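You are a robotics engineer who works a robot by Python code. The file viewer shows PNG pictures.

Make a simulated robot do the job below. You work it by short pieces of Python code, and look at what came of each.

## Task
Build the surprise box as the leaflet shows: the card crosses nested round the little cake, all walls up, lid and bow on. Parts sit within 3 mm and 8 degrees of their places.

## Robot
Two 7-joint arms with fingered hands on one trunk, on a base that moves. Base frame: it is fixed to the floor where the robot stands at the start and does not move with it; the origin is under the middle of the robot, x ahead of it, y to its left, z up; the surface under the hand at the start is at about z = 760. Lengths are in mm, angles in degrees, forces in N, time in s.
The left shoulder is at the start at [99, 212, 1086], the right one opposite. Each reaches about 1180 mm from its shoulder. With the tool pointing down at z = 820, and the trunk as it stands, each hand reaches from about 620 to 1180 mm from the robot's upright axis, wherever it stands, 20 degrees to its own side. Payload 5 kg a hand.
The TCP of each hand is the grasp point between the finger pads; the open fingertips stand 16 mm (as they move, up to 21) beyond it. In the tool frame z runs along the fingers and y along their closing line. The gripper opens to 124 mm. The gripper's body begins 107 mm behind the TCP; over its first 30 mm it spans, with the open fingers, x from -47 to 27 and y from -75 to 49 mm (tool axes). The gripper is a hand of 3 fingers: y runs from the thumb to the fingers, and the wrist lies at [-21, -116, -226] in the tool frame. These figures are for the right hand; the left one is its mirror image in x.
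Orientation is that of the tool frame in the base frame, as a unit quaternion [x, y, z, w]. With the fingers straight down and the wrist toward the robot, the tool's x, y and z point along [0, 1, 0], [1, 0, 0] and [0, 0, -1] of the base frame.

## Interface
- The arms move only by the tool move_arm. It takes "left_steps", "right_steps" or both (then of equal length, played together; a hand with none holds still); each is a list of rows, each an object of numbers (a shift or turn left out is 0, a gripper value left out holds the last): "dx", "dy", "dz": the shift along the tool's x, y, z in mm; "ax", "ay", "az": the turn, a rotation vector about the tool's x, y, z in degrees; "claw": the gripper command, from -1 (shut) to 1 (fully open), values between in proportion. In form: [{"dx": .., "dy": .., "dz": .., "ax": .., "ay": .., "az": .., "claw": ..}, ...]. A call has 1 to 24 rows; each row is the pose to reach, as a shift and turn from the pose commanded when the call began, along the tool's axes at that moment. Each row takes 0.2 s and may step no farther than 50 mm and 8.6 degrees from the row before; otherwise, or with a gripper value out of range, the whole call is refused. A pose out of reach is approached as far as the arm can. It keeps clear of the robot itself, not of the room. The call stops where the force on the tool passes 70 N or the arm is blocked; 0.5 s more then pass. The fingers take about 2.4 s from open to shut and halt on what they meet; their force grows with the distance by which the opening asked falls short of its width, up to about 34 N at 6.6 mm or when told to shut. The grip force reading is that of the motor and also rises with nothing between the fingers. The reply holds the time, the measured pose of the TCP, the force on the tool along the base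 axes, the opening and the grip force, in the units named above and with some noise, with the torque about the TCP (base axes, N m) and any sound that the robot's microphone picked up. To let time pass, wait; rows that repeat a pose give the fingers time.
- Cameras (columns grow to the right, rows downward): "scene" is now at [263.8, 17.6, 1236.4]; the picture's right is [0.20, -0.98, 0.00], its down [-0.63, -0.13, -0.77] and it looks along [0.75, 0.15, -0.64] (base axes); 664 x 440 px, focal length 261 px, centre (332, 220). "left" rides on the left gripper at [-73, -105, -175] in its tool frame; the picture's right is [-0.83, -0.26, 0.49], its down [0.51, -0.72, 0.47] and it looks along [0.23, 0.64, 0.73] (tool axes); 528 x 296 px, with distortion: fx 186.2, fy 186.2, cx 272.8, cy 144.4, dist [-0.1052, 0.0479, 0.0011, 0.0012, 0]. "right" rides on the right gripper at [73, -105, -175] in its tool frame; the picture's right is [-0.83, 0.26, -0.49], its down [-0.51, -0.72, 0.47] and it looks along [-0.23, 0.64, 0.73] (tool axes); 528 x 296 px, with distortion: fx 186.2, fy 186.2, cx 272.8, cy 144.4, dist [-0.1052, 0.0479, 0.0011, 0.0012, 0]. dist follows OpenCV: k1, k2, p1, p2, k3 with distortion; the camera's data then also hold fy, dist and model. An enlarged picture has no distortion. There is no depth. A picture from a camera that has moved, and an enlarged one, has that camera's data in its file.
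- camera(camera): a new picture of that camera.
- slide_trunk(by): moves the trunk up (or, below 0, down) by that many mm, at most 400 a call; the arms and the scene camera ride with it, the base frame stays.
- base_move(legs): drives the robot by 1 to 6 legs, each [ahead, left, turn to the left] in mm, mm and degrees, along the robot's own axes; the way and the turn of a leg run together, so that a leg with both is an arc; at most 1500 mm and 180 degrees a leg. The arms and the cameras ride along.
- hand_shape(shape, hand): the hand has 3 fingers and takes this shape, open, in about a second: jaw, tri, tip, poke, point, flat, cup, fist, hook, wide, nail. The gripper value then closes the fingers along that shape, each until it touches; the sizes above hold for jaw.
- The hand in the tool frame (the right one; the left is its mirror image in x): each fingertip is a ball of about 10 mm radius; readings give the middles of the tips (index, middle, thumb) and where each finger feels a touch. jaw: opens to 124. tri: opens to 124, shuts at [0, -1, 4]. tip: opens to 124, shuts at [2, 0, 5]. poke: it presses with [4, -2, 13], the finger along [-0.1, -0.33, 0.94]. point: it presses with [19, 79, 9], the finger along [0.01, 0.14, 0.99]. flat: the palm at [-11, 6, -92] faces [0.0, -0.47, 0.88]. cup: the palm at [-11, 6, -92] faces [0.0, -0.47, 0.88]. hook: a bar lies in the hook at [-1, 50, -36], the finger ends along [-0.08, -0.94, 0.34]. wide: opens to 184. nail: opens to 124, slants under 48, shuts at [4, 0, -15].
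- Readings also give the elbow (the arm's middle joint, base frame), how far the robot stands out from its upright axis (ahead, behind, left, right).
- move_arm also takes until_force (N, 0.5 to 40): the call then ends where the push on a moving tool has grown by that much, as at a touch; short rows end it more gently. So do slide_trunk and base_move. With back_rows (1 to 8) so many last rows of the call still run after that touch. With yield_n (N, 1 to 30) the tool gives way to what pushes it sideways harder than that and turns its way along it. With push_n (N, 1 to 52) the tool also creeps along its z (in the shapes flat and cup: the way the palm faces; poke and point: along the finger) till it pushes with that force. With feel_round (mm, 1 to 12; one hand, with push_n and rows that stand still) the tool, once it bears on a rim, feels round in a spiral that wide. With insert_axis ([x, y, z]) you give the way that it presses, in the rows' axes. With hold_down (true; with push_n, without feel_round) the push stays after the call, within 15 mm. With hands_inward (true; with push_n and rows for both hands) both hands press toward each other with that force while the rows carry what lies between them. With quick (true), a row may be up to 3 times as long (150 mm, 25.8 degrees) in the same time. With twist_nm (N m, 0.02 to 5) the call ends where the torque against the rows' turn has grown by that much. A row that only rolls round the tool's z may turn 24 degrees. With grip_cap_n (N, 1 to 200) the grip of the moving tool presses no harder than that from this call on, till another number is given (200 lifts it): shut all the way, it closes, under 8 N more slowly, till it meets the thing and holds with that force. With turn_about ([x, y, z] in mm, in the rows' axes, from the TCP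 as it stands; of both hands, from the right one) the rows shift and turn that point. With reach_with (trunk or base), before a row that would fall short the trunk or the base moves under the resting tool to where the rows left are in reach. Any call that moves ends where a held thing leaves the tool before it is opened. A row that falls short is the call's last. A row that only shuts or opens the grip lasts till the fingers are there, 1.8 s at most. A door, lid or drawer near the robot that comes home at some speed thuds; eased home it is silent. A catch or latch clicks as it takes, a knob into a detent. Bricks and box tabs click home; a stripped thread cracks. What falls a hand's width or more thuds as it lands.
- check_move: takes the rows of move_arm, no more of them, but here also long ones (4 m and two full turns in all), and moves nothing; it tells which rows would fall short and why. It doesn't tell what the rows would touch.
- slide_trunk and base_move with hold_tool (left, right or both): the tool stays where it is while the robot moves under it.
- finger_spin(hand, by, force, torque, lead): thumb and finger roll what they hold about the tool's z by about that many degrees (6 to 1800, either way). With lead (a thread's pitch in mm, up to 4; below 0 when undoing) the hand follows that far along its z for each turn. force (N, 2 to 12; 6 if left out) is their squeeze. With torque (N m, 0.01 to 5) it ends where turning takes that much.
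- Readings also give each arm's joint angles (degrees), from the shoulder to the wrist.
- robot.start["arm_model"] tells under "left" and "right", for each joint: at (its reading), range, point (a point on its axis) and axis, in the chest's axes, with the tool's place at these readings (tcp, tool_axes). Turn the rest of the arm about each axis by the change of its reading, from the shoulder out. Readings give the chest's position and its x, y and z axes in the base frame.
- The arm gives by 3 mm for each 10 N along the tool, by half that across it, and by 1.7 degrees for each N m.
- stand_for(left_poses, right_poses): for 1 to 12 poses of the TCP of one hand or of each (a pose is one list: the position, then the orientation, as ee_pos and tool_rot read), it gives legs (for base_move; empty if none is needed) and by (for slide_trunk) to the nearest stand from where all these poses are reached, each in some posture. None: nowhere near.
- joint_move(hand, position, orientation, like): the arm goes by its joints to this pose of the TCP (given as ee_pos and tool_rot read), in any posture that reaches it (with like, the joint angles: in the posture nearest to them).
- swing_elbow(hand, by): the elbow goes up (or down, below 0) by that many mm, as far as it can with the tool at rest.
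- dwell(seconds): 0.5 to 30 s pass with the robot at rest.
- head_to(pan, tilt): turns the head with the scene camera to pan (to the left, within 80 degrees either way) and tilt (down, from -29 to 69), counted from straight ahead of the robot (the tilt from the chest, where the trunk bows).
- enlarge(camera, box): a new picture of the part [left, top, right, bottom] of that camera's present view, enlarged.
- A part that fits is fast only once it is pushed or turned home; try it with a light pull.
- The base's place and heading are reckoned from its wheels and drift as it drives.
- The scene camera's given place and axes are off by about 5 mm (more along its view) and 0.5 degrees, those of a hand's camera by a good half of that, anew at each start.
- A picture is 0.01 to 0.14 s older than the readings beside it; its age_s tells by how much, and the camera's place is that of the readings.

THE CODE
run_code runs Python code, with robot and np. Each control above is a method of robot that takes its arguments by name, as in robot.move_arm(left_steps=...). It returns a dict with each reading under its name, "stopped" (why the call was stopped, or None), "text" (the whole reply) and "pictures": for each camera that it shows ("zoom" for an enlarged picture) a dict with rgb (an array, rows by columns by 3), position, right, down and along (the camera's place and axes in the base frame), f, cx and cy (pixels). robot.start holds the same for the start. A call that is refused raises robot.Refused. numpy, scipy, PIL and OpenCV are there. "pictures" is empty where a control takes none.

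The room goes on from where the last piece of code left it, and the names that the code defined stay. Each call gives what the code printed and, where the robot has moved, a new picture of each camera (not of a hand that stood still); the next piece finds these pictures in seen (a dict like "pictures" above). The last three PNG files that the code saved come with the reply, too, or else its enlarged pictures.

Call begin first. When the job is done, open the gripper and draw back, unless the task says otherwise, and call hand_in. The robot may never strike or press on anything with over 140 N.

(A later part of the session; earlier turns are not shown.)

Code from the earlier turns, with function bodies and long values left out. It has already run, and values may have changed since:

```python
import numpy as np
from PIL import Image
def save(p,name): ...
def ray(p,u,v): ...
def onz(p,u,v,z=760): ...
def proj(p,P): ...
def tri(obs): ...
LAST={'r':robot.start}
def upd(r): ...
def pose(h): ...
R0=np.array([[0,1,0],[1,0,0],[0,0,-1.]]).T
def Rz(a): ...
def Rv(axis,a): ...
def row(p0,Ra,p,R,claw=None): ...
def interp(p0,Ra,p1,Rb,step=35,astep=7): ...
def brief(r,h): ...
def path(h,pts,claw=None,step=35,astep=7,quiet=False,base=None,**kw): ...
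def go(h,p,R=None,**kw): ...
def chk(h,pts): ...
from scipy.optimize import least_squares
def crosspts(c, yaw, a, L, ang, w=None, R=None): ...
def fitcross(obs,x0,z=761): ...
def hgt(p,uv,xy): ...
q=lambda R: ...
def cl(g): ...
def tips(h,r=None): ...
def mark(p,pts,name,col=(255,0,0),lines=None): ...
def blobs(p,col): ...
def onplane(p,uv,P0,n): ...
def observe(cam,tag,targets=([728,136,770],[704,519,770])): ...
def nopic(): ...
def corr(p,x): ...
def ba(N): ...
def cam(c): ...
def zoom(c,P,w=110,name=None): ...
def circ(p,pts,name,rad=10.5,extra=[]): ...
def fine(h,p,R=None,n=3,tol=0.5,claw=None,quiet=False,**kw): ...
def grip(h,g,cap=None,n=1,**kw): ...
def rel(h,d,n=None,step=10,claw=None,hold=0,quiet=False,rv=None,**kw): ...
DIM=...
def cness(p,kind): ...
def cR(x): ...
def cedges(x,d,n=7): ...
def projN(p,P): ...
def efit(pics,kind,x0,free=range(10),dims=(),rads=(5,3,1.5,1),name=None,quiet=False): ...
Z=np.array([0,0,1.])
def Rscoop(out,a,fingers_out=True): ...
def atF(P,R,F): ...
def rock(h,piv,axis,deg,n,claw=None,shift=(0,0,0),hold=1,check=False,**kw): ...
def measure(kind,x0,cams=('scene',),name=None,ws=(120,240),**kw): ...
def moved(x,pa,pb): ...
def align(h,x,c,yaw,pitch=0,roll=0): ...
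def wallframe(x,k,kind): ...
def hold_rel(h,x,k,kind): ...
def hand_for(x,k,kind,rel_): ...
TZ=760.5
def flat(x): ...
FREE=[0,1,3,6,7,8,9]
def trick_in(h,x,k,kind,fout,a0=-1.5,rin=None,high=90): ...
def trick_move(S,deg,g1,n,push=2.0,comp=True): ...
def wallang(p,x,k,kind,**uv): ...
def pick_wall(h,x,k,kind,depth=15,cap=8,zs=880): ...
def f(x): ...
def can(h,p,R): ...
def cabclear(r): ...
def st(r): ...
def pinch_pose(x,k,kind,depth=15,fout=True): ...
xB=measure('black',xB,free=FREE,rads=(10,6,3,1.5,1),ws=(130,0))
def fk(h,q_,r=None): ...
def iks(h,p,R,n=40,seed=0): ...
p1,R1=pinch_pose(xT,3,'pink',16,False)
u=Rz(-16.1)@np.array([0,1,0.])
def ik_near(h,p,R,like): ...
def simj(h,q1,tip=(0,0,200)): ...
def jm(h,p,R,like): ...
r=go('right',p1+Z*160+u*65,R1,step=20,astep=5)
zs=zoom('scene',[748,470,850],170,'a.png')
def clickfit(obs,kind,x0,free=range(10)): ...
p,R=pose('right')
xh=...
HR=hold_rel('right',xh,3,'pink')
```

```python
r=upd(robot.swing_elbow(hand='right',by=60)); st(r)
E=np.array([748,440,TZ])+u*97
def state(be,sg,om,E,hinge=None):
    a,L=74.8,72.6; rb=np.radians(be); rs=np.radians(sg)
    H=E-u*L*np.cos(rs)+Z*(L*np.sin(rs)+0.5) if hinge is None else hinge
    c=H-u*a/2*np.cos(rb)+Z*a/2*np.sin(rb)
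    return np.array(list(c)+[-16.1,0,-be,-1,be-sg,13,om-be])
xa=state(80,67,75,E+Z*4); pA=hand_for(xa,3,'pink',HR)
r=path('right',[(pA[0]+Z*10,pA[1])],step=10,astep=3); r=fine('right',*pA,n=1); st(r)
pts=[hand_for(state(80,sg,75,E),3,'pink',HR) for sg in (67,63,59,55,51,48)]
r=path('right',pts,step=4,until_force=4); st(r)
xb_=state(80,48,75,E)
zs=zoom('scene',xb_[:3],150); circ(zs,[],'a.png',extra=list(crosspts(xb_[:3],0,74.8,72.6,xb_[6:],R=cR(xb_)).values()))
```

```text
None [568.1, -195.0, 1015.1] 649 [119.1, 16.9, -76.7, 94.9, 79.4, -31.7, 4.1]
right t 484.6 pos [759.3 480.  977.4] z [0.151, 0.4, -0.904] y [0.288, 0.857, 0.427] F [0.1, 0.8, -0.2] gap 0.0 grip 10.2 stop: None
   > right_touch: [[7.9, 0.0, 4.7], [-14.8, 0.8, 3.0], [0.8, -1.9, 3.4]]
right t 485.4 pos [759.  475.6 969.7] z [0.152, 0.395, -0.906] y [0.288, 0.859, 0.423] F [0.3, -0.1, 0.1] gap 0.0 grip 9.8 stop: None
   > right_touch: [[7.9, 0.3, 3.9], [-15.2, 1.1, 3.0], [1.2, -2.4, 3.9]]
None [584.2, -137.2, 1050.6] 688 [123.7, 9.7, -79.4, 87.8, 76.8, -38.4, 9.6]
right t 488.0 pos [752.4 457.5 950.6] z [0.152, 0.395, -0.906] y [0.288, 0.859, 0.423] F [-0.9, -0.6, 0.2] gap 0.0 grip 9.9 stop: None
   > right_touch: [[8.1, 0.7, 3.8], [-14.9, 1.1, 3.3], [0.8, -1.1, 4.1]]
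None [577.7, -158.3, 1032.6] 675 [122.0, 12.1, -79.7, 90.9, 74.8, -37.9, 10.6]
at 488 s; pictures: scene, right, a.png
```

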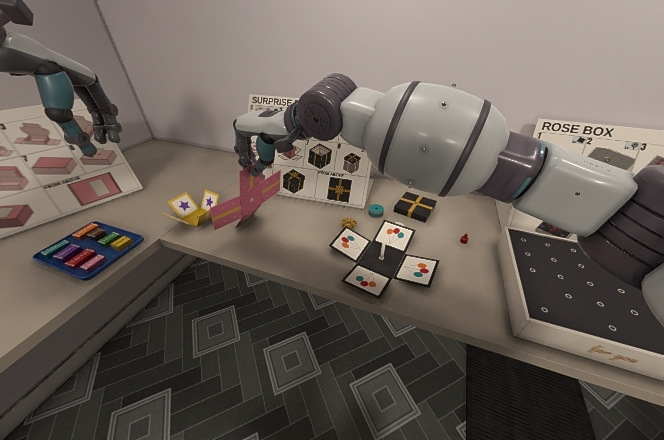

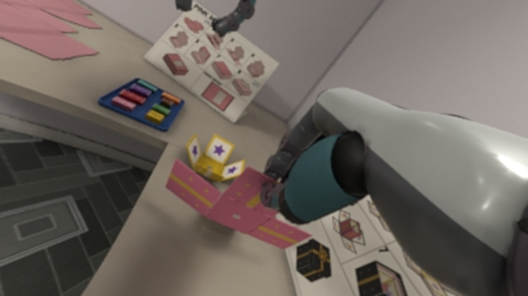

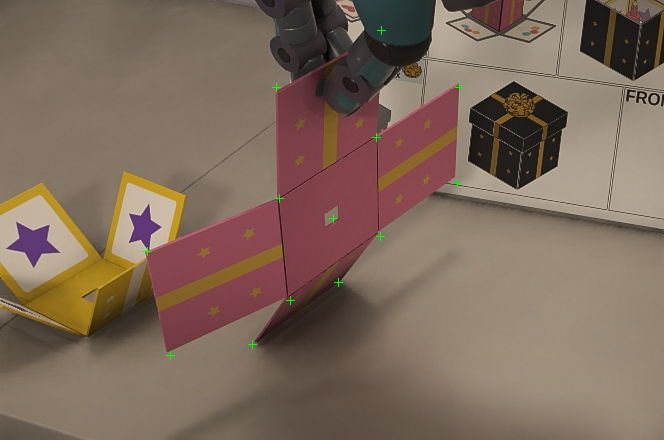

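```python
pts=[hand_for(state(be,be-32,65+10*(be-32)/48,E),3,'pink',HR) for be in np.linspace(80,32,9)[1:]]
r=path('right',pts,step=8,until_force=5); st(r)
if r['right_elbow'][2]<990: r=upd(robot.swing_elbow(hand='right',by=1010-r['right_elbow'][2])); st(r)
H=E-u*72.6+Z*0.7
pts=[hand_for(state(be,be-32,65,E,H),3,'pink',HR) for be in np.linspace(32,0,7)[1:]]
if not r['stopped']: r=path('right',pts,step=6,until_force=5); st(r)
x0=state(0,-32,65,E,H)
xP=measure('pink',x0,rads=(8,5,3,1.5,1),ws=(140,0),name='a.png')
```

```text
right t 493.5 pos [728.6 377.9 859.8] z [0.199, 0.542, -0.816] y [0.27, 0.77, 0.578] F [-0.8, -0.1, 0.3] gap 0.0 grip 9.7 stop: None
   > right_touch: [[7.9, 0.0, 4.2], [-15.9, 0.9, 2.9], [1.4, -0.2, 3.2]]
None [532.8, -259.5, 938.0] 587 [108.8, 24.9, -79.5, 103.4, 61.7, -24.6, 13.0]
None [546.7, -263.2, 1013.4] 588 [119.5, 25.5, -92.6, 103.3, 53.9, -15.6, 29.3]
right t 497.5 pos [724.3 363.8 820.8] z [0.195, 0.543, -0.817] y [0.263, 0.773, 0.577] F [-1.1, -0.1, 0.1] gap 0.0 grip 10.7 stop: None
   > right_touch: [[7.8, -0.3, 3.9], [-16.5, 1.0, 3.8], [1.1, -1.7, 3.7]]
None [538.7, -275.5, 988.6] 574 [116.5, 26.9, -93.6, 103.4, 52.5, -13.4, 27.4]
pink xyz [742.7 430.9 763.4] yaw,pitch,roll [-15.8  -0.2  -5.1] walls [ 0.6 55.3 12.6 53.6] n [156] med 0.24 {}
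at 498 s; pictures: scene, right, a.png
```

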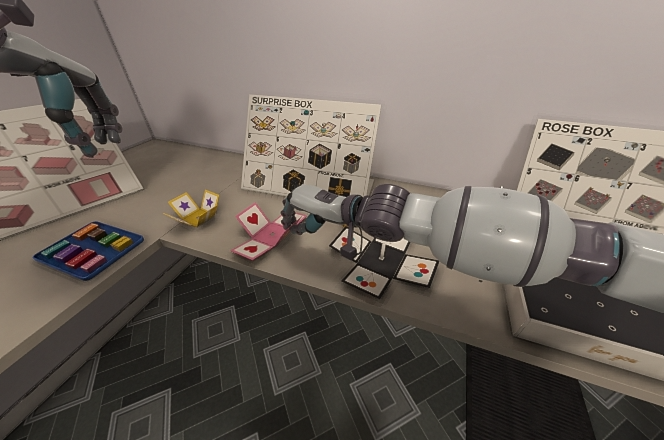

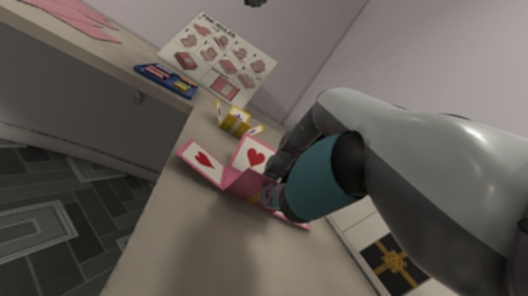

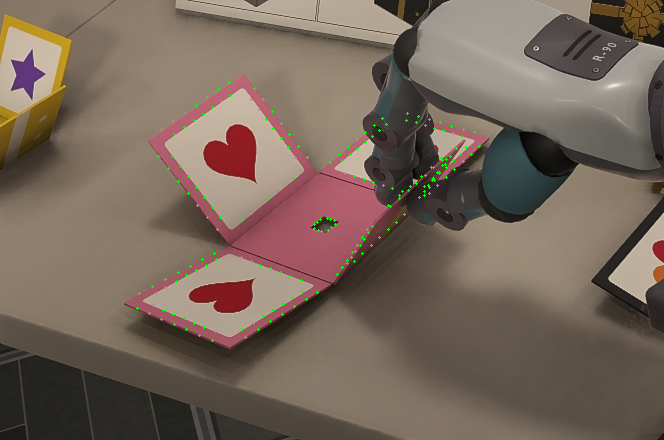

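```python
r=rel('right',[0,0,-4],step=2,hold=1)
xP=measure('pink',xP,rads=(5,3,1.5,1),ws=(140,0))
c=np.array([xP[0],xP[1],TZ]); v_=Rz(xP[3])@np.array([1,0,0.]); u_=Rz(xP[3])@np.array([0,1,0.])
r=rock('right',c-v_*37.4+Z*1,u_,-18,6,until_force=6); st(r)
if r['right_elbow'][2]>950 and not r['stopped']:
    r=rock('right',c-v_*37.4+Z*1,u_,-18,6,until_force=6); st(r)
x0=xP.copy(); x0[4]=-36; x0[8]=36; x0[2]+=37.4*np.sin(np.radians(36)); x0[:2]-=v_[:2]*37.4*(1-np.cos(np.radians(36)))
x2=measure('pink',x0,rads=(8,5,3,1.5,1),ws=(140,0),name='a.png')
```

```text
right t 498.3 pos [725.2 365.6 816.5] z [0.195, 0.543, -0.817] y [0.263, 0.773, 0.577] F [0.2, 0.0, -1.1] gap 0.0 grip 9.5 stop: None
   > right_touch: [[7.7, 0.3, 3.9], [-15.3, 1.2, 4.7], [0.6, -0.9, 4.2]]
pink xyz [742.5 431.9 761.2] yaw,pitch,roll [-15.5  -0.3  -2.1] walls [ 0.6 55.5 12.8 57.2] n [157] med 0.25 {}
right t 499.9 pos [706.6 371.1 826.5] z [0.433, 0.474, -0.767] y [0.089, 0.824, 0.56] F [0.1, -0.5, -0.2] gap 0.0 grip 9.7 stop: None
   > right_touch: [[8.0, 0.1, 3.7], [-15.6, 1.4, 4.1], [0.3, -1.1, 3.8]]
None [526.9, -271.0, 932.4] 574 [108.2, 26.5, -85.0, 110.1, 31.6, -24.9, 24.5]
pink xyz [738.7 432.1 773.2] yaw,pitch,roll [-14.7 -17.1  -2.1] walls [ 4.5 56.  17.  57.7] n [113] med 0.12 {}
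at 500 s; pictures: scene, right, a.png
```

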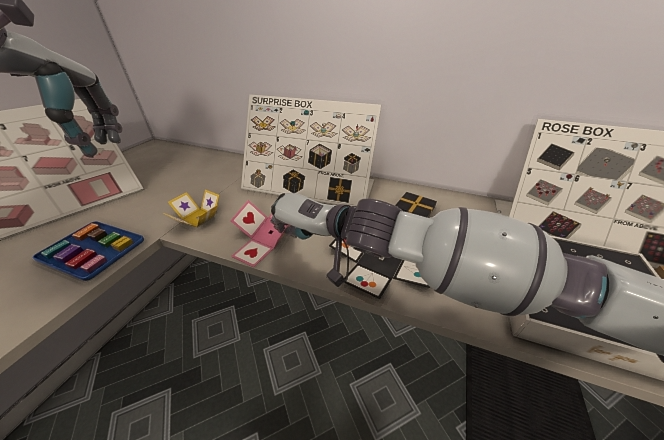

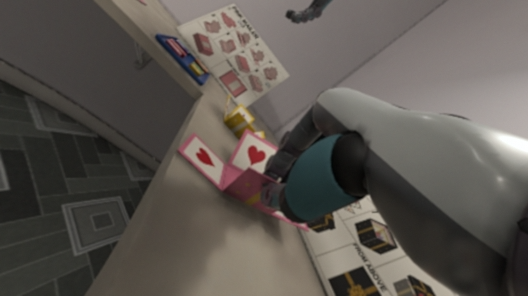

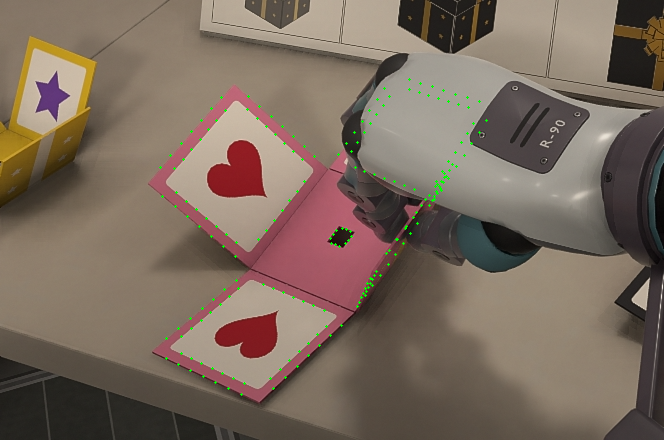

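```python
def elbow_up(z=1010):
    r=LAST['r']
    if r['right_elbow'][2]<z-15: r=upd(robot.swing_elbow(hand='right',by=z-r['right_elbow'][2])); st(r)
    return r
elbow_up(1020)
r=rock('right',c-v_*37.4+Z*1,u_,-18,6,until_force=6); st(r)
x2=measure('pink',x0,rads=(8,5,3,1.5,1),ws=(140,0),name='a.png')
if not r['stopped']:
    r=rock('right',c-v_*37.4+Z*1,u_,36,10); st(r)
    x0=xP.copy(); x0[8]=35; xP=measure('pink',x0,rads=(8,5,3,1.5,1),ws=(140,0),name='b.png')
```

```text
None [544.6, -266.3, 1020.8] 585 [121.0, 26.0, -99.5, 110.1, 11.2, -20.2, 54.8]
right t 502.9 pos [687.  374.5 829.3] z [0.646, 0.419, -0.638] y [-0.072, 0.866, 0.495] F [0.2, 0.1, 0.4] gap 0.0 grip 10.3 stop: None
   > right_touch: [[7.6, -0.9, 4.1], [-15.1, 0.8, 2.8], [0.9, -1.2, 4.1]]
None [543.0, -263.3, 996.5] 587 [117.7, 25.3, -98.9, 115.8, -2.3, -30.5, 47.4]
pink xyz [735.3 430.9 784. ] yaw,pitch,roll [-16.  -36.3  -1.6] walls [ 0.1 56.9 36.  26.4] n [138] med 0.16 {}
right t 505.3 pos [725.6 364.3 817.3] z [0.189, 0.542, -0.819] y [0.265, 0.774, 0.574] F [-0.6, -0.8, -0.2] gap 0.0 grip 10.2 stop: None
   > right_touch: [[7.8, 0.1, 4.8], [-16.1, 0.7, 2.7], [0.4, -0.8, 3.3]]
None [547.9, -268.9, 1045.6] 583 [124.6, 25.6, -103.9, 103.0, 24.4, -8.0, 61.9]
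pink xyz [744.2 430.4 760.4] yaw,pitch,roll [-16.4  -0.5  -1.3] walls [-0.1 55.6 36.1 59.1] n [152] med 0.16 {}
at 505 s; pictures: scene, right, a.png, b.png
```

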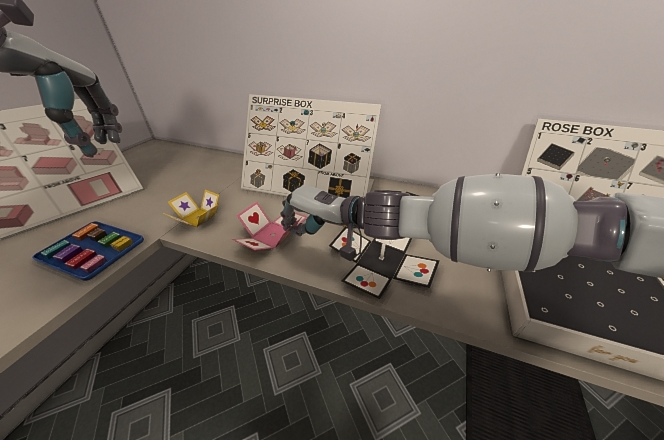

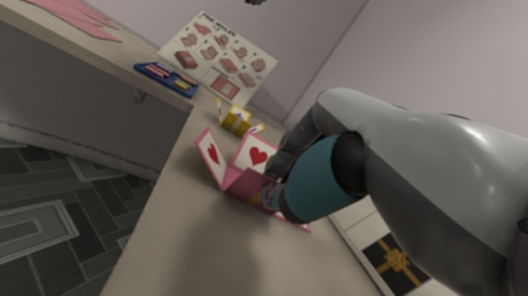

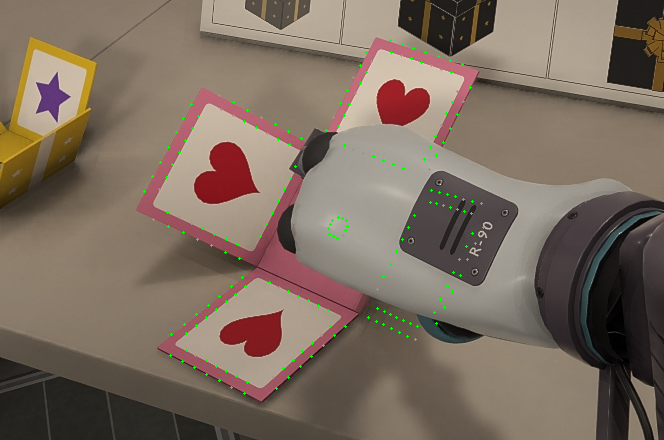

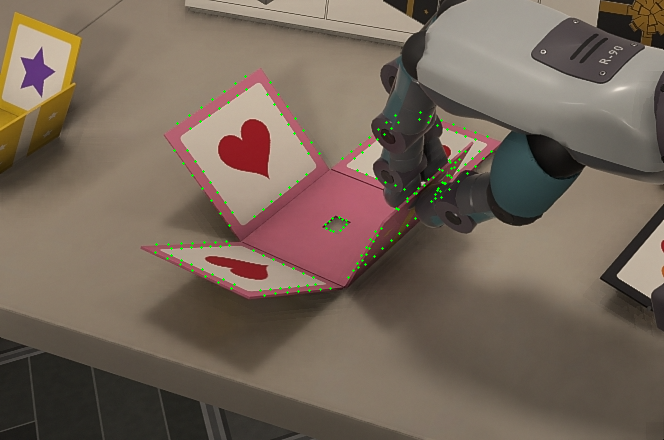

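```python
c=np.array([xP[0],xP[1],TZ])
r=rock('right',c+v_*37.4+Z*1,u_,18,6,until_force=6); st(r)
print('wrist',fk('right',r['right_joint angles'])[2][6])
if not r['stopped']:
    r=rock('right',c+v_*37.4+Z*1,u_,18,6,until_force=6); st(r); print('wrist',fk('right',r['right_joint angles'])[2][6])
x0=xP.copy(); x0[4]=36; x0[6]=36; x0[2]+=37.4*np.sin(np.radians(36)); x0[:2]+=v_[:2]*37.4*(1-np.cos(np.radians(36)))
x2=measure('pink',x0,rads=(8,5,3,1.5,1),ws=(140,0),name='a.png')
```

```text
right t 507.1 pos [744.3 361.2 826.5] z [-0.053, 0.61, -0.79] y [0.433, 0.727, 0.533] F [0.3, -0.8, -0.1] gap 0.0 grip 9.6 stop: None
   > right_touch: [[7.6, 0.1, 4.4], [-16.2, 0.5, 2.7], [1.3, -0.8, 4.1]]
None [557.3, -246.3, 1098.0] 606 [132.1, 22.7, -113.5, 95.4, 36.8, 6.6, 72.8]
wrist [737.8 183.2 918.6]
right t 508.9 pos [762.6 353.7 828.6] z [-0.28, 0.671, -0.687] y [0.58, 0.688, 0.435] F [-0.5, -0.4, 0.5] gap 0.0 grip 9.5 stop: None
   > right_touch: [[8.5, 0.3, 4.7], [-15.7, 0.7, 3.0], [1.4, -0.3, 3.9]]
None [563.4, -211.6, 1130.7] 635 [136.7, 18.2, -123.5, 86.7, 42.5, 22.4, 89.4]
wrist [783.8 169.  905.5]
pink xyz [747.1 424.3 786.2] yaw,pitch,roll [-16.9  34.4  -2.3] walls [35.1 57.2 36.5 59.3] n [98] med 0.22 {}
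at 509 s; pictures: scene, right, a.png
```

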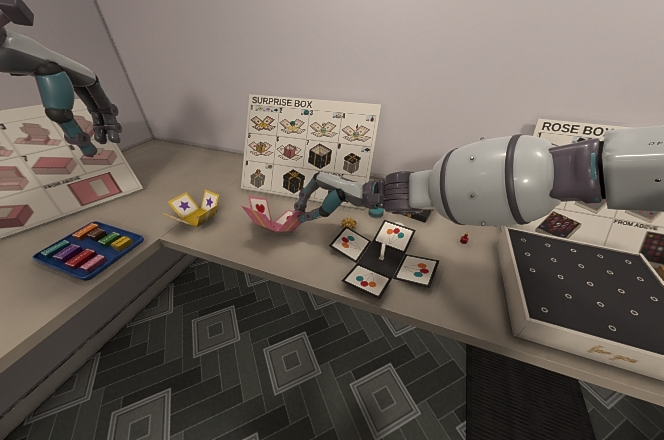

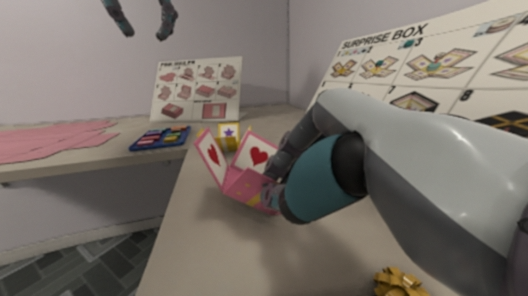

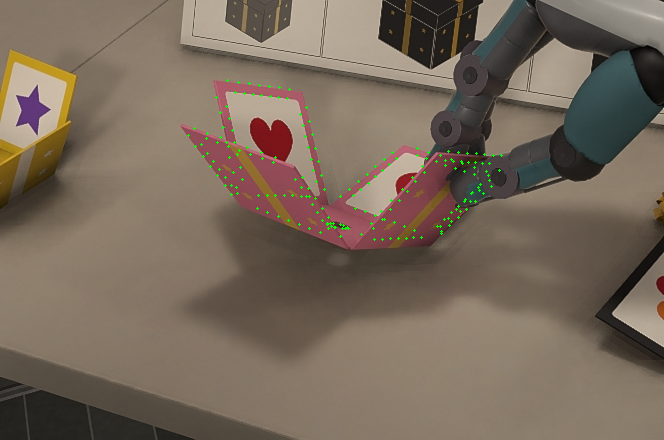

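```python
r=rock('right',c+v_*37.4+Z*1,u_,-36,10); st(r)
x0=xP.copy(); x0[6]=35; xP=measure('pink',x0,rads=(8,5,3,1.5,1),ws=(140,0))
r=grip('right',10,cap=200,n=2)
c=np.array([xP[0],xP[1],TZ]); out=-Rz(xP[3])@np.array([0,1,0.]); p,R=pose('right'); F=np.array(r['right_fingertips'])[:2].mean(0)*[0,1,1]
T=p+R@F; print('finger r,h',(T-c)@out,T[2]-TZ)
def ballpos(c,out,a2,s,th,off): t=np.radians(th); return c+out*(a2+s*np.cos(t)-off*np.sin(t))+Z*(s*np.sin(t)+off*np.cos(t)+0.7)
r=path('right',[(atF(ballpos(c,out,37.4,61,th,9),R,F),R) for th in (57,52,47,42,38,35)],step=4,until_force=4); st(r)
r=grip('right',26)
r=rel('right',out*25+Z*25,step=8); r=rel('right',Z*90-u*30,step=15); st(r)
x0=flat(xP); x0[9]=35; xP=measure('pink',x0,free=FREE,rads=(8,5,3,1.5,1),ws=(140,0),name='a.png')
```

```text
right t 511.4 pos [724.9 365.3 816.3] z [0.197, 0.545, -0.815] y [0.266, 0.77, 0.579] F [0.6, -0.4, 0.5] gap 0.0 grip 9.9 stop: None
   > right_touch: [[8.1, -0.1, 4.6], [-16.2, 0.6, 2.6], [1.6, -1.1, 3.5]]
None [546.5, -267.8, 1036.4] 584 [123.7, 25.8, -103.0, 103.2, 24.9, -8.6, 60.5]
pink xyz [743.9 429.5 760.7] yaw,pitch,roll [-16.6  -0.5  -0.5] walls [35.  55.8 35.8 60.4] n [150] med 0.16 {}
right t 512.7 pos [724.8 365.4 816.3] z [0.195, 0.545, -0.815] y [0.267, 0.77, 0.579] F [-0.6, 0.5, 0.5] gap 10.9 grip 0.1 stop: None
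finger r,h 52.75427856356745 60.10004883848467
right t 515.5 pos [716.6 336.8 799. ] z [0.195, 0.545, -0.815] y [0.267, 0.77, 0.579] F [0.1, -0.3, 0.5] gap 11.8 grip 0.0 stop: None
None [535.5, -289.8, 1024.1] 560 [121.6, 29.3, -102.7, 105.6, 23.6, -8.0, 59.2]
right t 516.3 pos [716.8 337.1 798.9] z [0.195, 0.545, -0.815] y [0.267, 0.77, 0.579] F [-0.4, 0.2, -0.5] gap 27.4 grip 0.1 stop: None
right t 517.8 pos [709.5 312.7 823.4] z [0.195, 0.545, -0.815] y [0.267, 0.77, 0.579] F [-0.3, -0.5, 1.0] gap 27.4 grip 0.2 stop: None
right t 519.6 pos [700.3 282.8 913.7] z [0.195, 0.545, -0.815] y [0.269, 0.77, 0.579] F [-0.7, -0.2, -0.2] gap 27.4 grip 0.0 stop: None
None [505.0, -341.8, 1142.5] 500 [138.5, 35.6, -109.0, 113.6, 33.2, -5.7, 61.9]
pink xyz [741.5 422.8 761.5] yaw,pitch,roll [-17.3   0.    0. ] walls [34.3 56.5 36.  37.4] n [201] med 0.17 {}
at 520 s; pictures: scene, right, a.png
```

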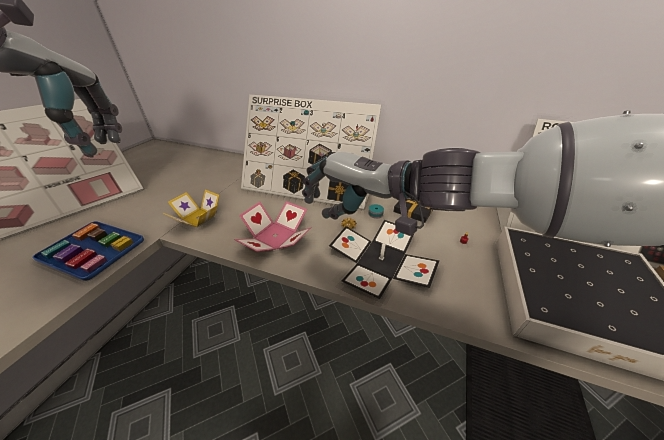

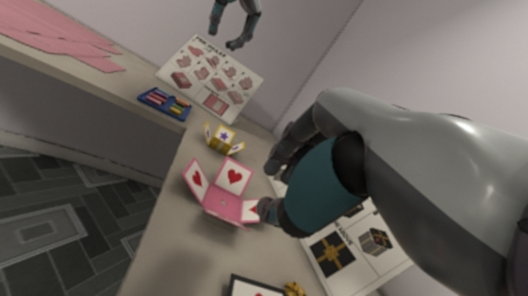

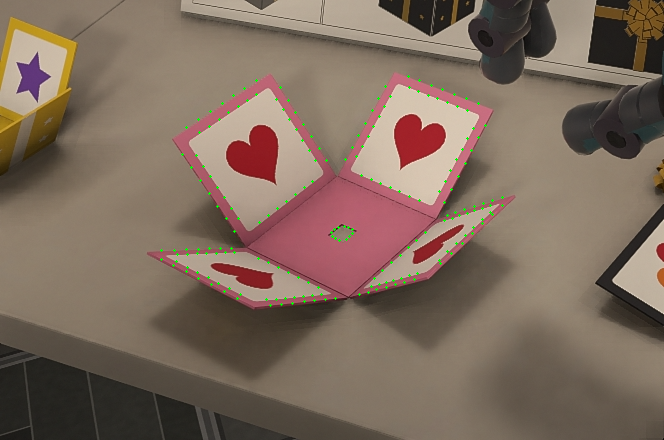

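```python
r=path('right',[([690,150,1000],Rscoop(Rz(50)@np.array([-1,0,0.]),20,False)),([660,-130,1010],R0)],step=25,astep=6); st(r)
upd(robot.head_to(pan=8,tilt=42))
xP=measure('pink',xP,free=FREE,rads=(3,1.5,1),ws=(140,0))
p1,R1=pinch_pose(xP,1,'pink',18); print(can('left',p1,R1))
r=go('left',[720,570,950],Rscoop(u,25),step=25,astep=6); print(r['left_elbow'],r['left_joint angles'])
r=pick_wall('left',xP,1,'pink',depth=18,cap=12); print(r['left_elbow'],r['left_joint angles'])
xP=measure('pink',xP,('scene','left'),rads=(5,3,1.5,1),ws=(140,260),name='a.png')
```

```text
right t 524.6 pos [ 661.3 -131.6 1010.8] z [-0.003, -0.0, -1.0] y [1.0, 0.003, -0.003] F [-0.1, -1.0, -0.2] gap 27.4 grip 0.0 stop: None
None [307.3, -513.9, 1155.1] 286 [149.8, 66.8, -92.5, 126.8, 76.2, -81.0, 60.7]
pink xyz [741.4 422.7 761.5] yaw,pitch,roll [-17.3   0.    0. ] walls [34.3 56.5 35.9 37.4] n [199] med 0.17 {}
every row is in reach
left t 528.2 pos [723.2 570.8 950.4] z [-0.12, -0.405, -0.906] y [0.247, 0.872, -0.422] F [0.4, 0.0, 1.0] gap 38.0 grip 0.0 stop: None
[295.8, 742.4, 1241.5] [-5.3, 118.9, 42.2, 99.0, 98.6, -86.1, 102.8]
left t 534.2 pos [762.7 488.7 811.8] z [-0.164, -0.527, -0.834] y [0.25, 0.796, -0.552] F [-0.1, -0.6, 0.2] gap 23.8 grip 0.1 stop: None
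left t 535.8 pos [762.6 488.7 811.6] z [-0.164, -0.527, -0.834] y [0.25, 0.796, -0.552] F [0.5, -0.7, 0.8] gap 0.3 grip 11.9 stop: None
   > left_touch: [[-9.0, 2.1, 4.8], [15.0, -0.5, 5.7], [0.3, 0.1, 3.9]]
[371.1, 708.4, 1208.2] [-21.5, 125.6, 43.8, 95.7, 103.2, -70.3, 105.2]
pink xyz [744.  419.8 762.2] yaw,pitch,roll [-14.4   1.9   1.1] walls [34.7 53.8 35.7 37.3] n [193, 171] med 0.2 {}
at 536 s; pictures: scene, right, left, a.png
```

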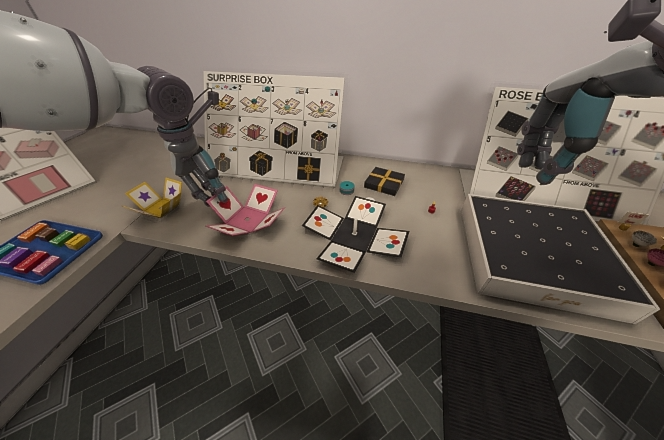

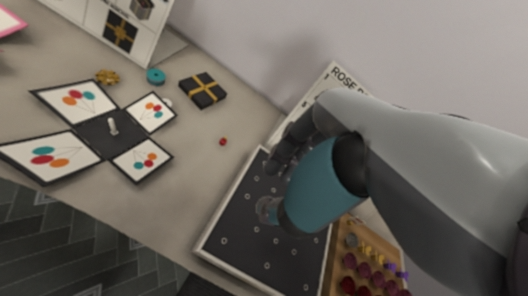

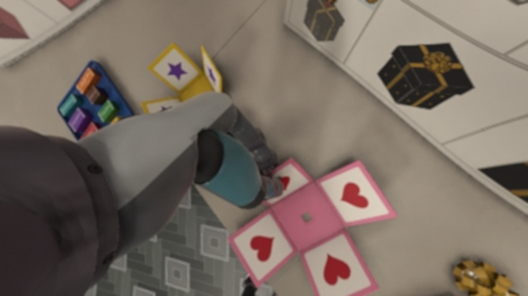

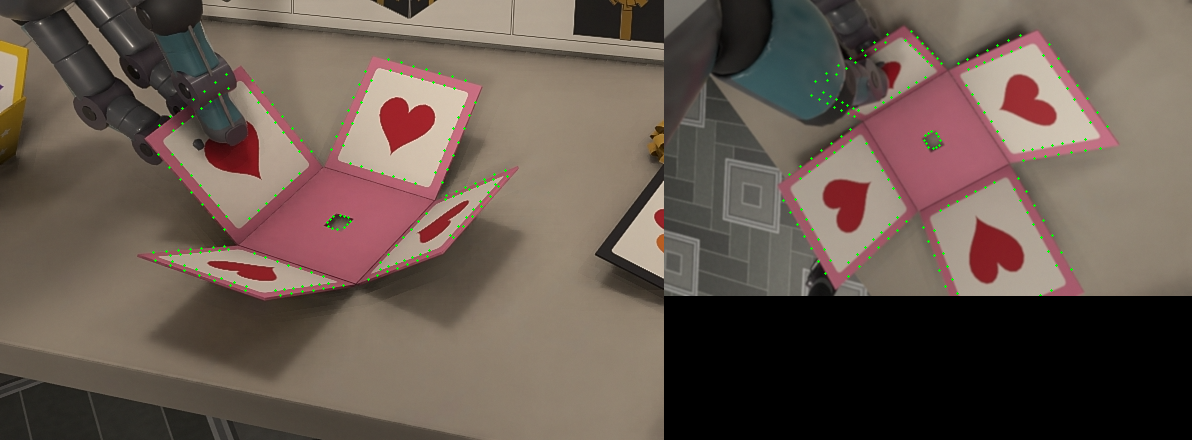

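```python
HR=hold_rel('left',xP,1,'pink'); print(HR[0],np.round(HR[1],2))
xB=measure('black',xB,free=FREE,rads=(3,1.5,1),ws=(130,0)); yawB=xB[3]; u=Rz(yawB)@np.array([0,1,0.]); v=Rz(yawB)@np.array([1,0,0.]); cB=np.array([xB[0],xB[1],TZ])
def stL(c,hc,be,om,x=xP,yaw=None): 
    y=np.array(x,float); y[:6]=[c[0],c[1],TZ+hc,yawB if yaw is None else yaw,0,be]; y[7]=om-be; return y
c0=np.array([xP[0],xP[1],TZ])
S_=[stL(c0-u*10*t,0.7+37.4*np.sin(np.radians(29*t)),29*t,55-25*t) for t in np.linspace(0,1,6)[1:]]
S_+=[stL(c0-u*20,45,29,25),stL(c0-u*50,85,24,19),stL((c0+cB)/2,100,14,9),stL(cB+u*30,95,10,5)]
pts=[hand_for(x,1,'pink',HR) for x in S_]
c=robot.check_move(left_steps=[row(*pose('left'),a,b) for a,b in pts])['text']; print(c)
if 'every row' in c:
    r=path('left',pts,step=12,astep=4); print(r['left_elbow'],r['left_joint angles'])
    xh=measure('pink',S_[-1],('scene','left'),rads=(10,6,3,1.5,1),ws=(170,280),name='a.png')
```

```text
[-0.9 -1.4 59.3] [[ 0.   1.  -0.1]
 [ 0.  -0.1 -1. ]
 [-1.  -0.  -0. ]]
black xyz [728.1 139.8 761.5] yaw,pitch,roll [-16.1   0.    0. ] walls [14.2 14.1 13.8 13.9] n [160] med 0.05 {}
every row is in reach
left fingertips at the last pose, as now bent (base frame): [[772.0, 254.0, 859.0], [748.0, 261.0, 859.0], [762.0, 257.0, 877.0]]
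left t 543.5 pos [763.3 258.5 865.5] z [-0.268, -0.956, -0.118] y [0.092, 0.097, -0.991] F [-0.3, -0.3, 0.3] gap 0.3 grip 12.0 stop: None
   > left_touch: [[-8.6, 1.4, 4.6], [15.1, 0.1, 5.2], [-0.6, -0.5, 3.1]]
[430.7, 681.6, 1140.1] [-38.8, 129.3, 60.4, 89.5, 149.2, -61.5, 86.7]
pink xyz [738.3 168.  847.9] yaw,pitch,roll [-15.8  -0.4  13.4] walls [34.1 -3.6 35.5 36.1] n [195, 171] med 0.3 {}
at 544 s; pictures: scene, left, a.png
```

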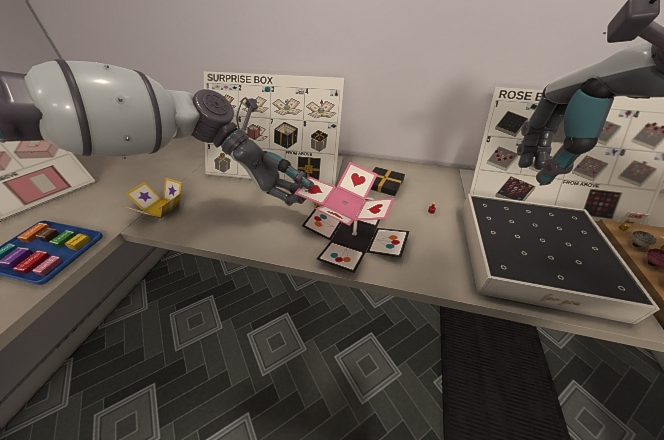

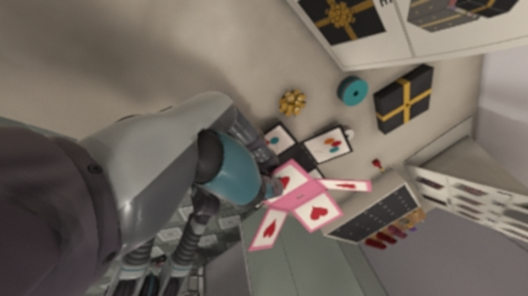

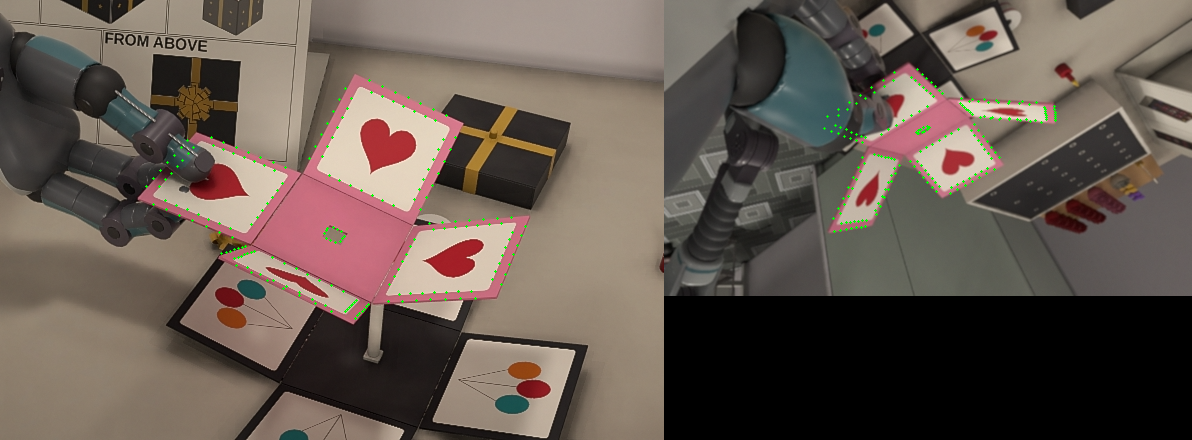

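```python
r=go('right',[690,-75,940],Rz(5)@R0,step=25,quiet=True)
def regpics(cams,P,ws,xref=None):
    out=[]
    for c_,w in zip(cams,ws):
        p=zoom(c_,P,w); xr=xB if xref is None else xref
        x=efit([p],'black',xr,free=[0,1],rads=(4,2,1),quiet=True); d=xr[:3]-x[:3]
        print('  reg',c_,d[:2]); p=dict(p); p['position']=p['position']+d; out.append(p)
    return out
def shift_to(h,x,target,hold=1):
    d=np.array(target)-x[:3]; pa=pose(h); r=rel(h,d,step=6,hold=hold); return moved(x,pa,pose(h))
xh=shift_to('left',xh,[cB[0],cB[1],821])
pics=regpics(('scene','right'),cB+Z*35,(160,200))
xh=efit(pics,'pink',xh,rads=(5,3,1.5,1),name='a.png'); print('err',xh[:2]-cB[:2])
```

```text
left t 546.5 pos [754.3 233.8 842. ] z [-0.264, -0.958, -0.111] y [0.092, 0.09, -0.992] F [0.0, 0.5, -0.2] gap 0.3 grip 12.0 stop: None
   > left_touch: [[-7.7, 0.1, 4.1], [15.2, -0.5, 4.7], [0.4, -1.4, 3.0]]
  reg scene [-0.1 -0.1]
  reg right [-0.9  1.4]
pink xyz [729.  141.3 824.4] yaw,pitch,roll [-15.2  -1.2  13.9] walls [34.  -5.2 36.  37.1] n [192, 176] med 0.25 {}
err [0.9 1.5]
at 547 s; pictures: scene, right, left, a.png
```

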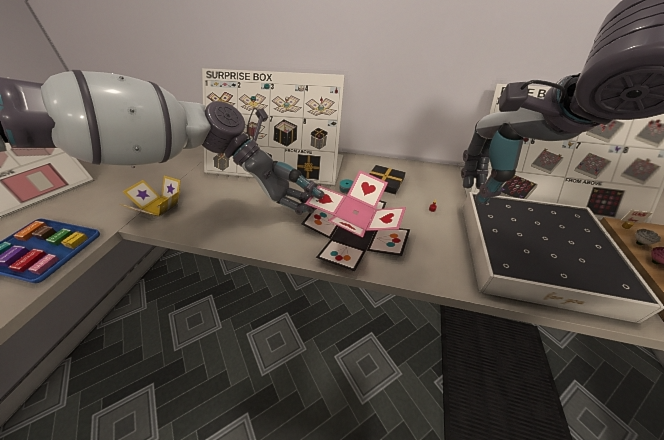

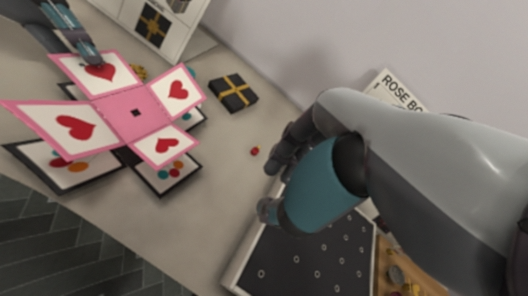

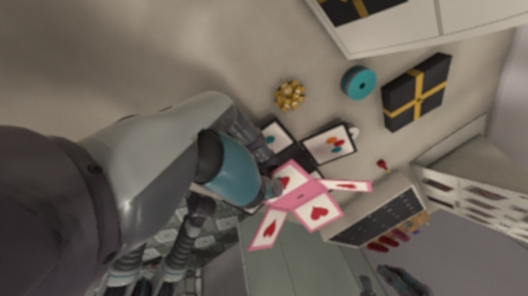

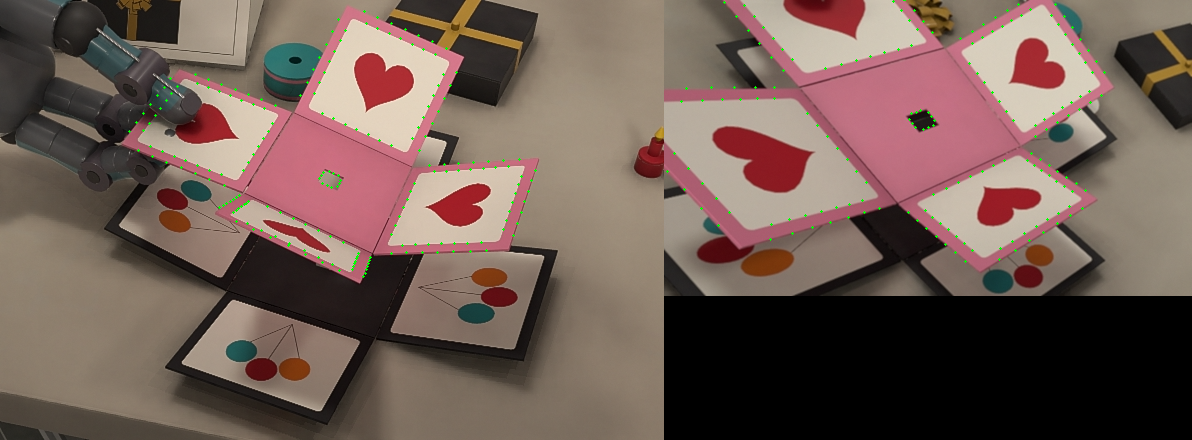

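```python
def pair(pics,name):
    ims=[Image.fromarray(p['rgb']) for p in pics]; W=Image.new('RGB',(sum(i.width for i in ims),max(i.height for i in ims))); o=0
    for i in ims: W.paste(i,(o,0)); o+=i.width
    W.save(name)
xh=shift_to('left',xh,[cB[0],cB[1],812.5])
pics=regpics(('scene','right'),cB+Z*35,(160,200))
xh=efit(pics,'pink',xh,rads=(5,3,1.5,1)); print('err',xh[:2]-cB[:2])
pair([zoom('scene',xh[:3],40),zoom('right',xh[:3],50)],'a.png')
```

```text
left t 547.3 pos [753.9 232.3 829. ] z [-0.267, -0.957, -0.111] y [0.092, 0.09, -0.992] F [0.3, -0.1, -0.8] gap 0.3 grip 12.1 stop: None
   > left_touch: [[-7.9, 0.8, 3.4], [14.8, 0.2, 4.8], [0.6, -1.5, 3.1]]
  reg scene [-0.1 -0.1]
  reg right [-0.9  1.4]
pink xyz [728.  138.7 812.4] yaw,pitch,roll [-15.2  -1.2  13.8] walls [34.  -5.2 36.  37. ] n [191, 186] med 0.26 {}
err [-0.1 -1.1]
at 547 s; pictures: scene, left, a.png
```

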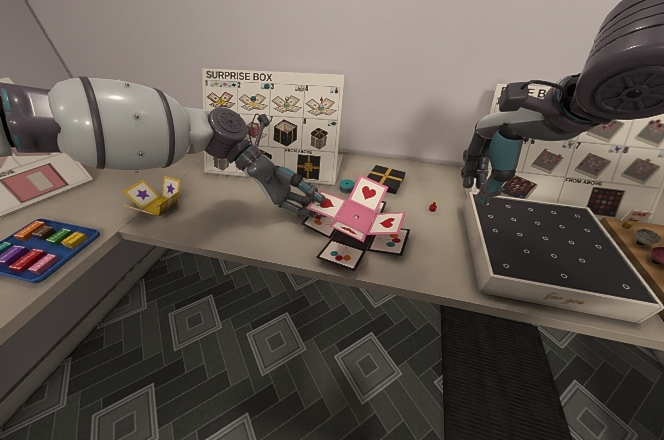

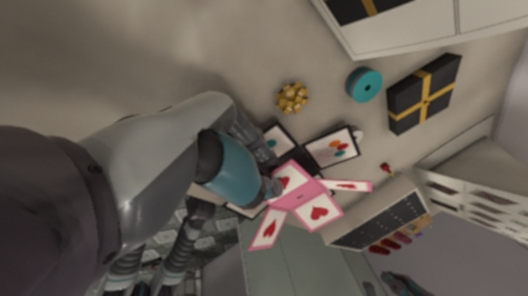

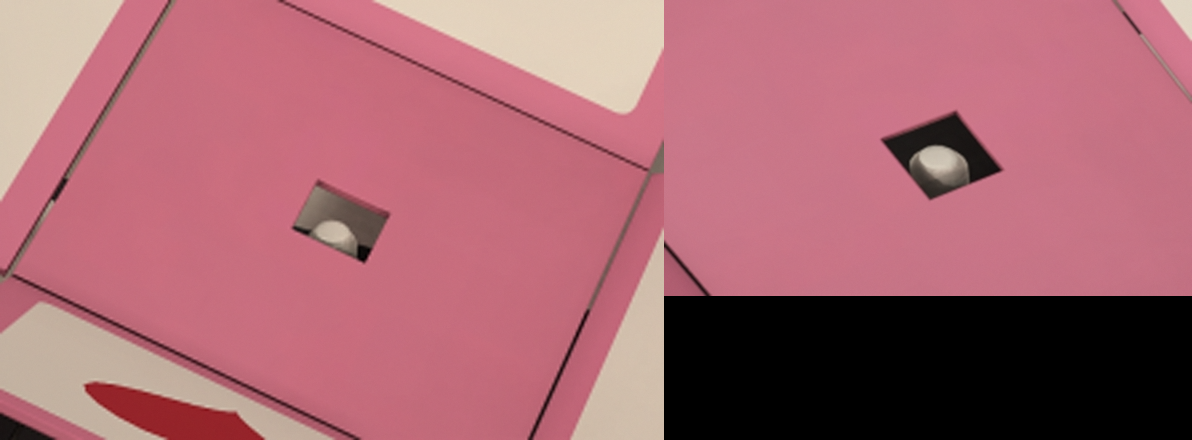

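```python
HR=hold_rel('left',xh,1,'pink'); print(HR[0],np.round(HR[1],2))
def pathrel(h,x_now,states,k,kind,**kw):
    # hand poses for cross states, relative to the measured present state
    HR=hold_rel(h,x_now,k,kind); return path(h,[hand_for(x,k,kind,HR) for x in states],**kw)
S_=[stL(cB,43,14,8.8,xh),stL(cB,33,19,13.8,xh),stL(cB,24,25,19.8,xh)]
r=pathrel('left',xh,S_,1,'pink',step=3,astep=2,until_force=3)
pics=regpics(('scene','right'),cB+Z*25,(160,220))
xh=efit(pics,'pink',S_[-1],rads=(5,3,1.5,1),name='a.png'); print('err',xh[:2]-cB[:2])
```

```text
[ 0.2  0.9 61.3] [[ 0.  1. -0.]
 [-0. -0. -1.]
 [-1.  0.  0.]]
left t 549.5 pos [752.4 227.2 820.1] z [-0.274, -0.911, -0.308] y [0.127, 0.283, -0.951] F [0.3, -0.4, 0.3] gap 0.3 grip 11.9 stop: None
   > left_touch: [[-7.6, 1.2, 4.4], [14.8, 1.0, 4.7], [1.3, -0.9, 3.6]]
  reg scene [ 0. -0.]
  reg right [-1.   1.4]
pink xyz [727.  140.5 785.3] yaw,pitch,roll [-16.1   0.1  25.1] walls [33.6 -4.7 35.9 36.8] n [190, 198] med 0.27 {}
err [-1.1  0.7]
at 550 s; pictures: scene, left, a.png
```

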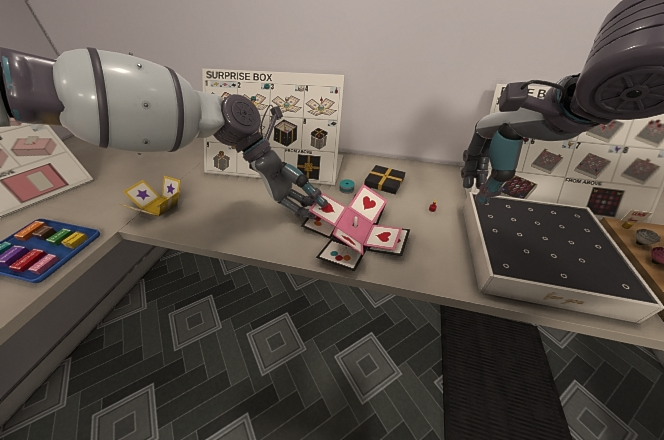

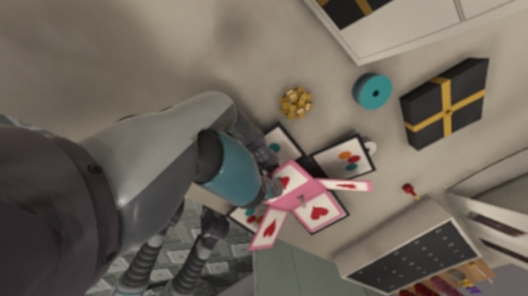

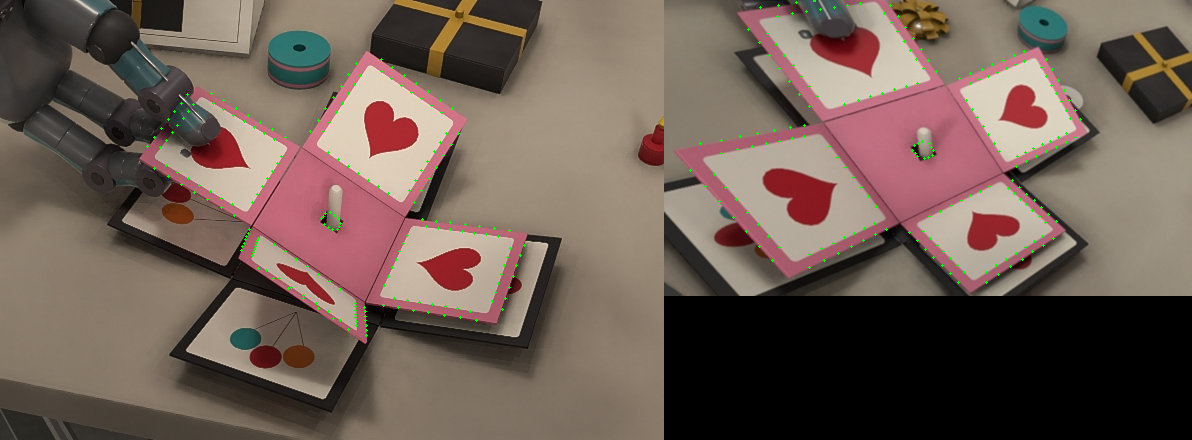

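```python
S_=[stL(cB,18,24,23,xh),stL(cB,12.3,16,33,xh),stL(cB,7.8,9,41,xh),stL(cB,5,4.5,46,xh)]
r=pathrel('left',xh,S_,1,'pink',step=3,astep=2.5,until_force=3)
pics=regpics(('scene','right'),cB+Z*15,(150,220))
xh=efit(pics,'pink',S_[-1],rads=(5,3,1.5,1)); print('err',xh[:2]-cB[:2])
pair([zoom('scene',cB+Z*8,36),zoom('right',cB+Z*8,44)],'a.png')
```

```text
left t 552.4 pos [752.9 216.6 809.4] z [-0.209, -0.695, -0.688] y [0.234, 0.647, -0.726] F [-0.2, 0.4, -0.8] gap 0.3 grip 12.5 stop: None
   > left_touch: [[-8.0, 0.6, 4.5], [15.5, 0.8, 3.7], [0.5, -1.0, 3.5]]
  reg scene [0.6 1.4]
  reg right [-0.5  2.7]
pink xyz [728.8 138.1 768.3] yaw,pitch,roll [-16.4  -0.2   8.3] walls [33.2 31.3 35.9 36.8] n [191, 198] med 0.25 {}
err [ 0.7 -1.7]
at 552 s; pictures: scene, left, a.png
```

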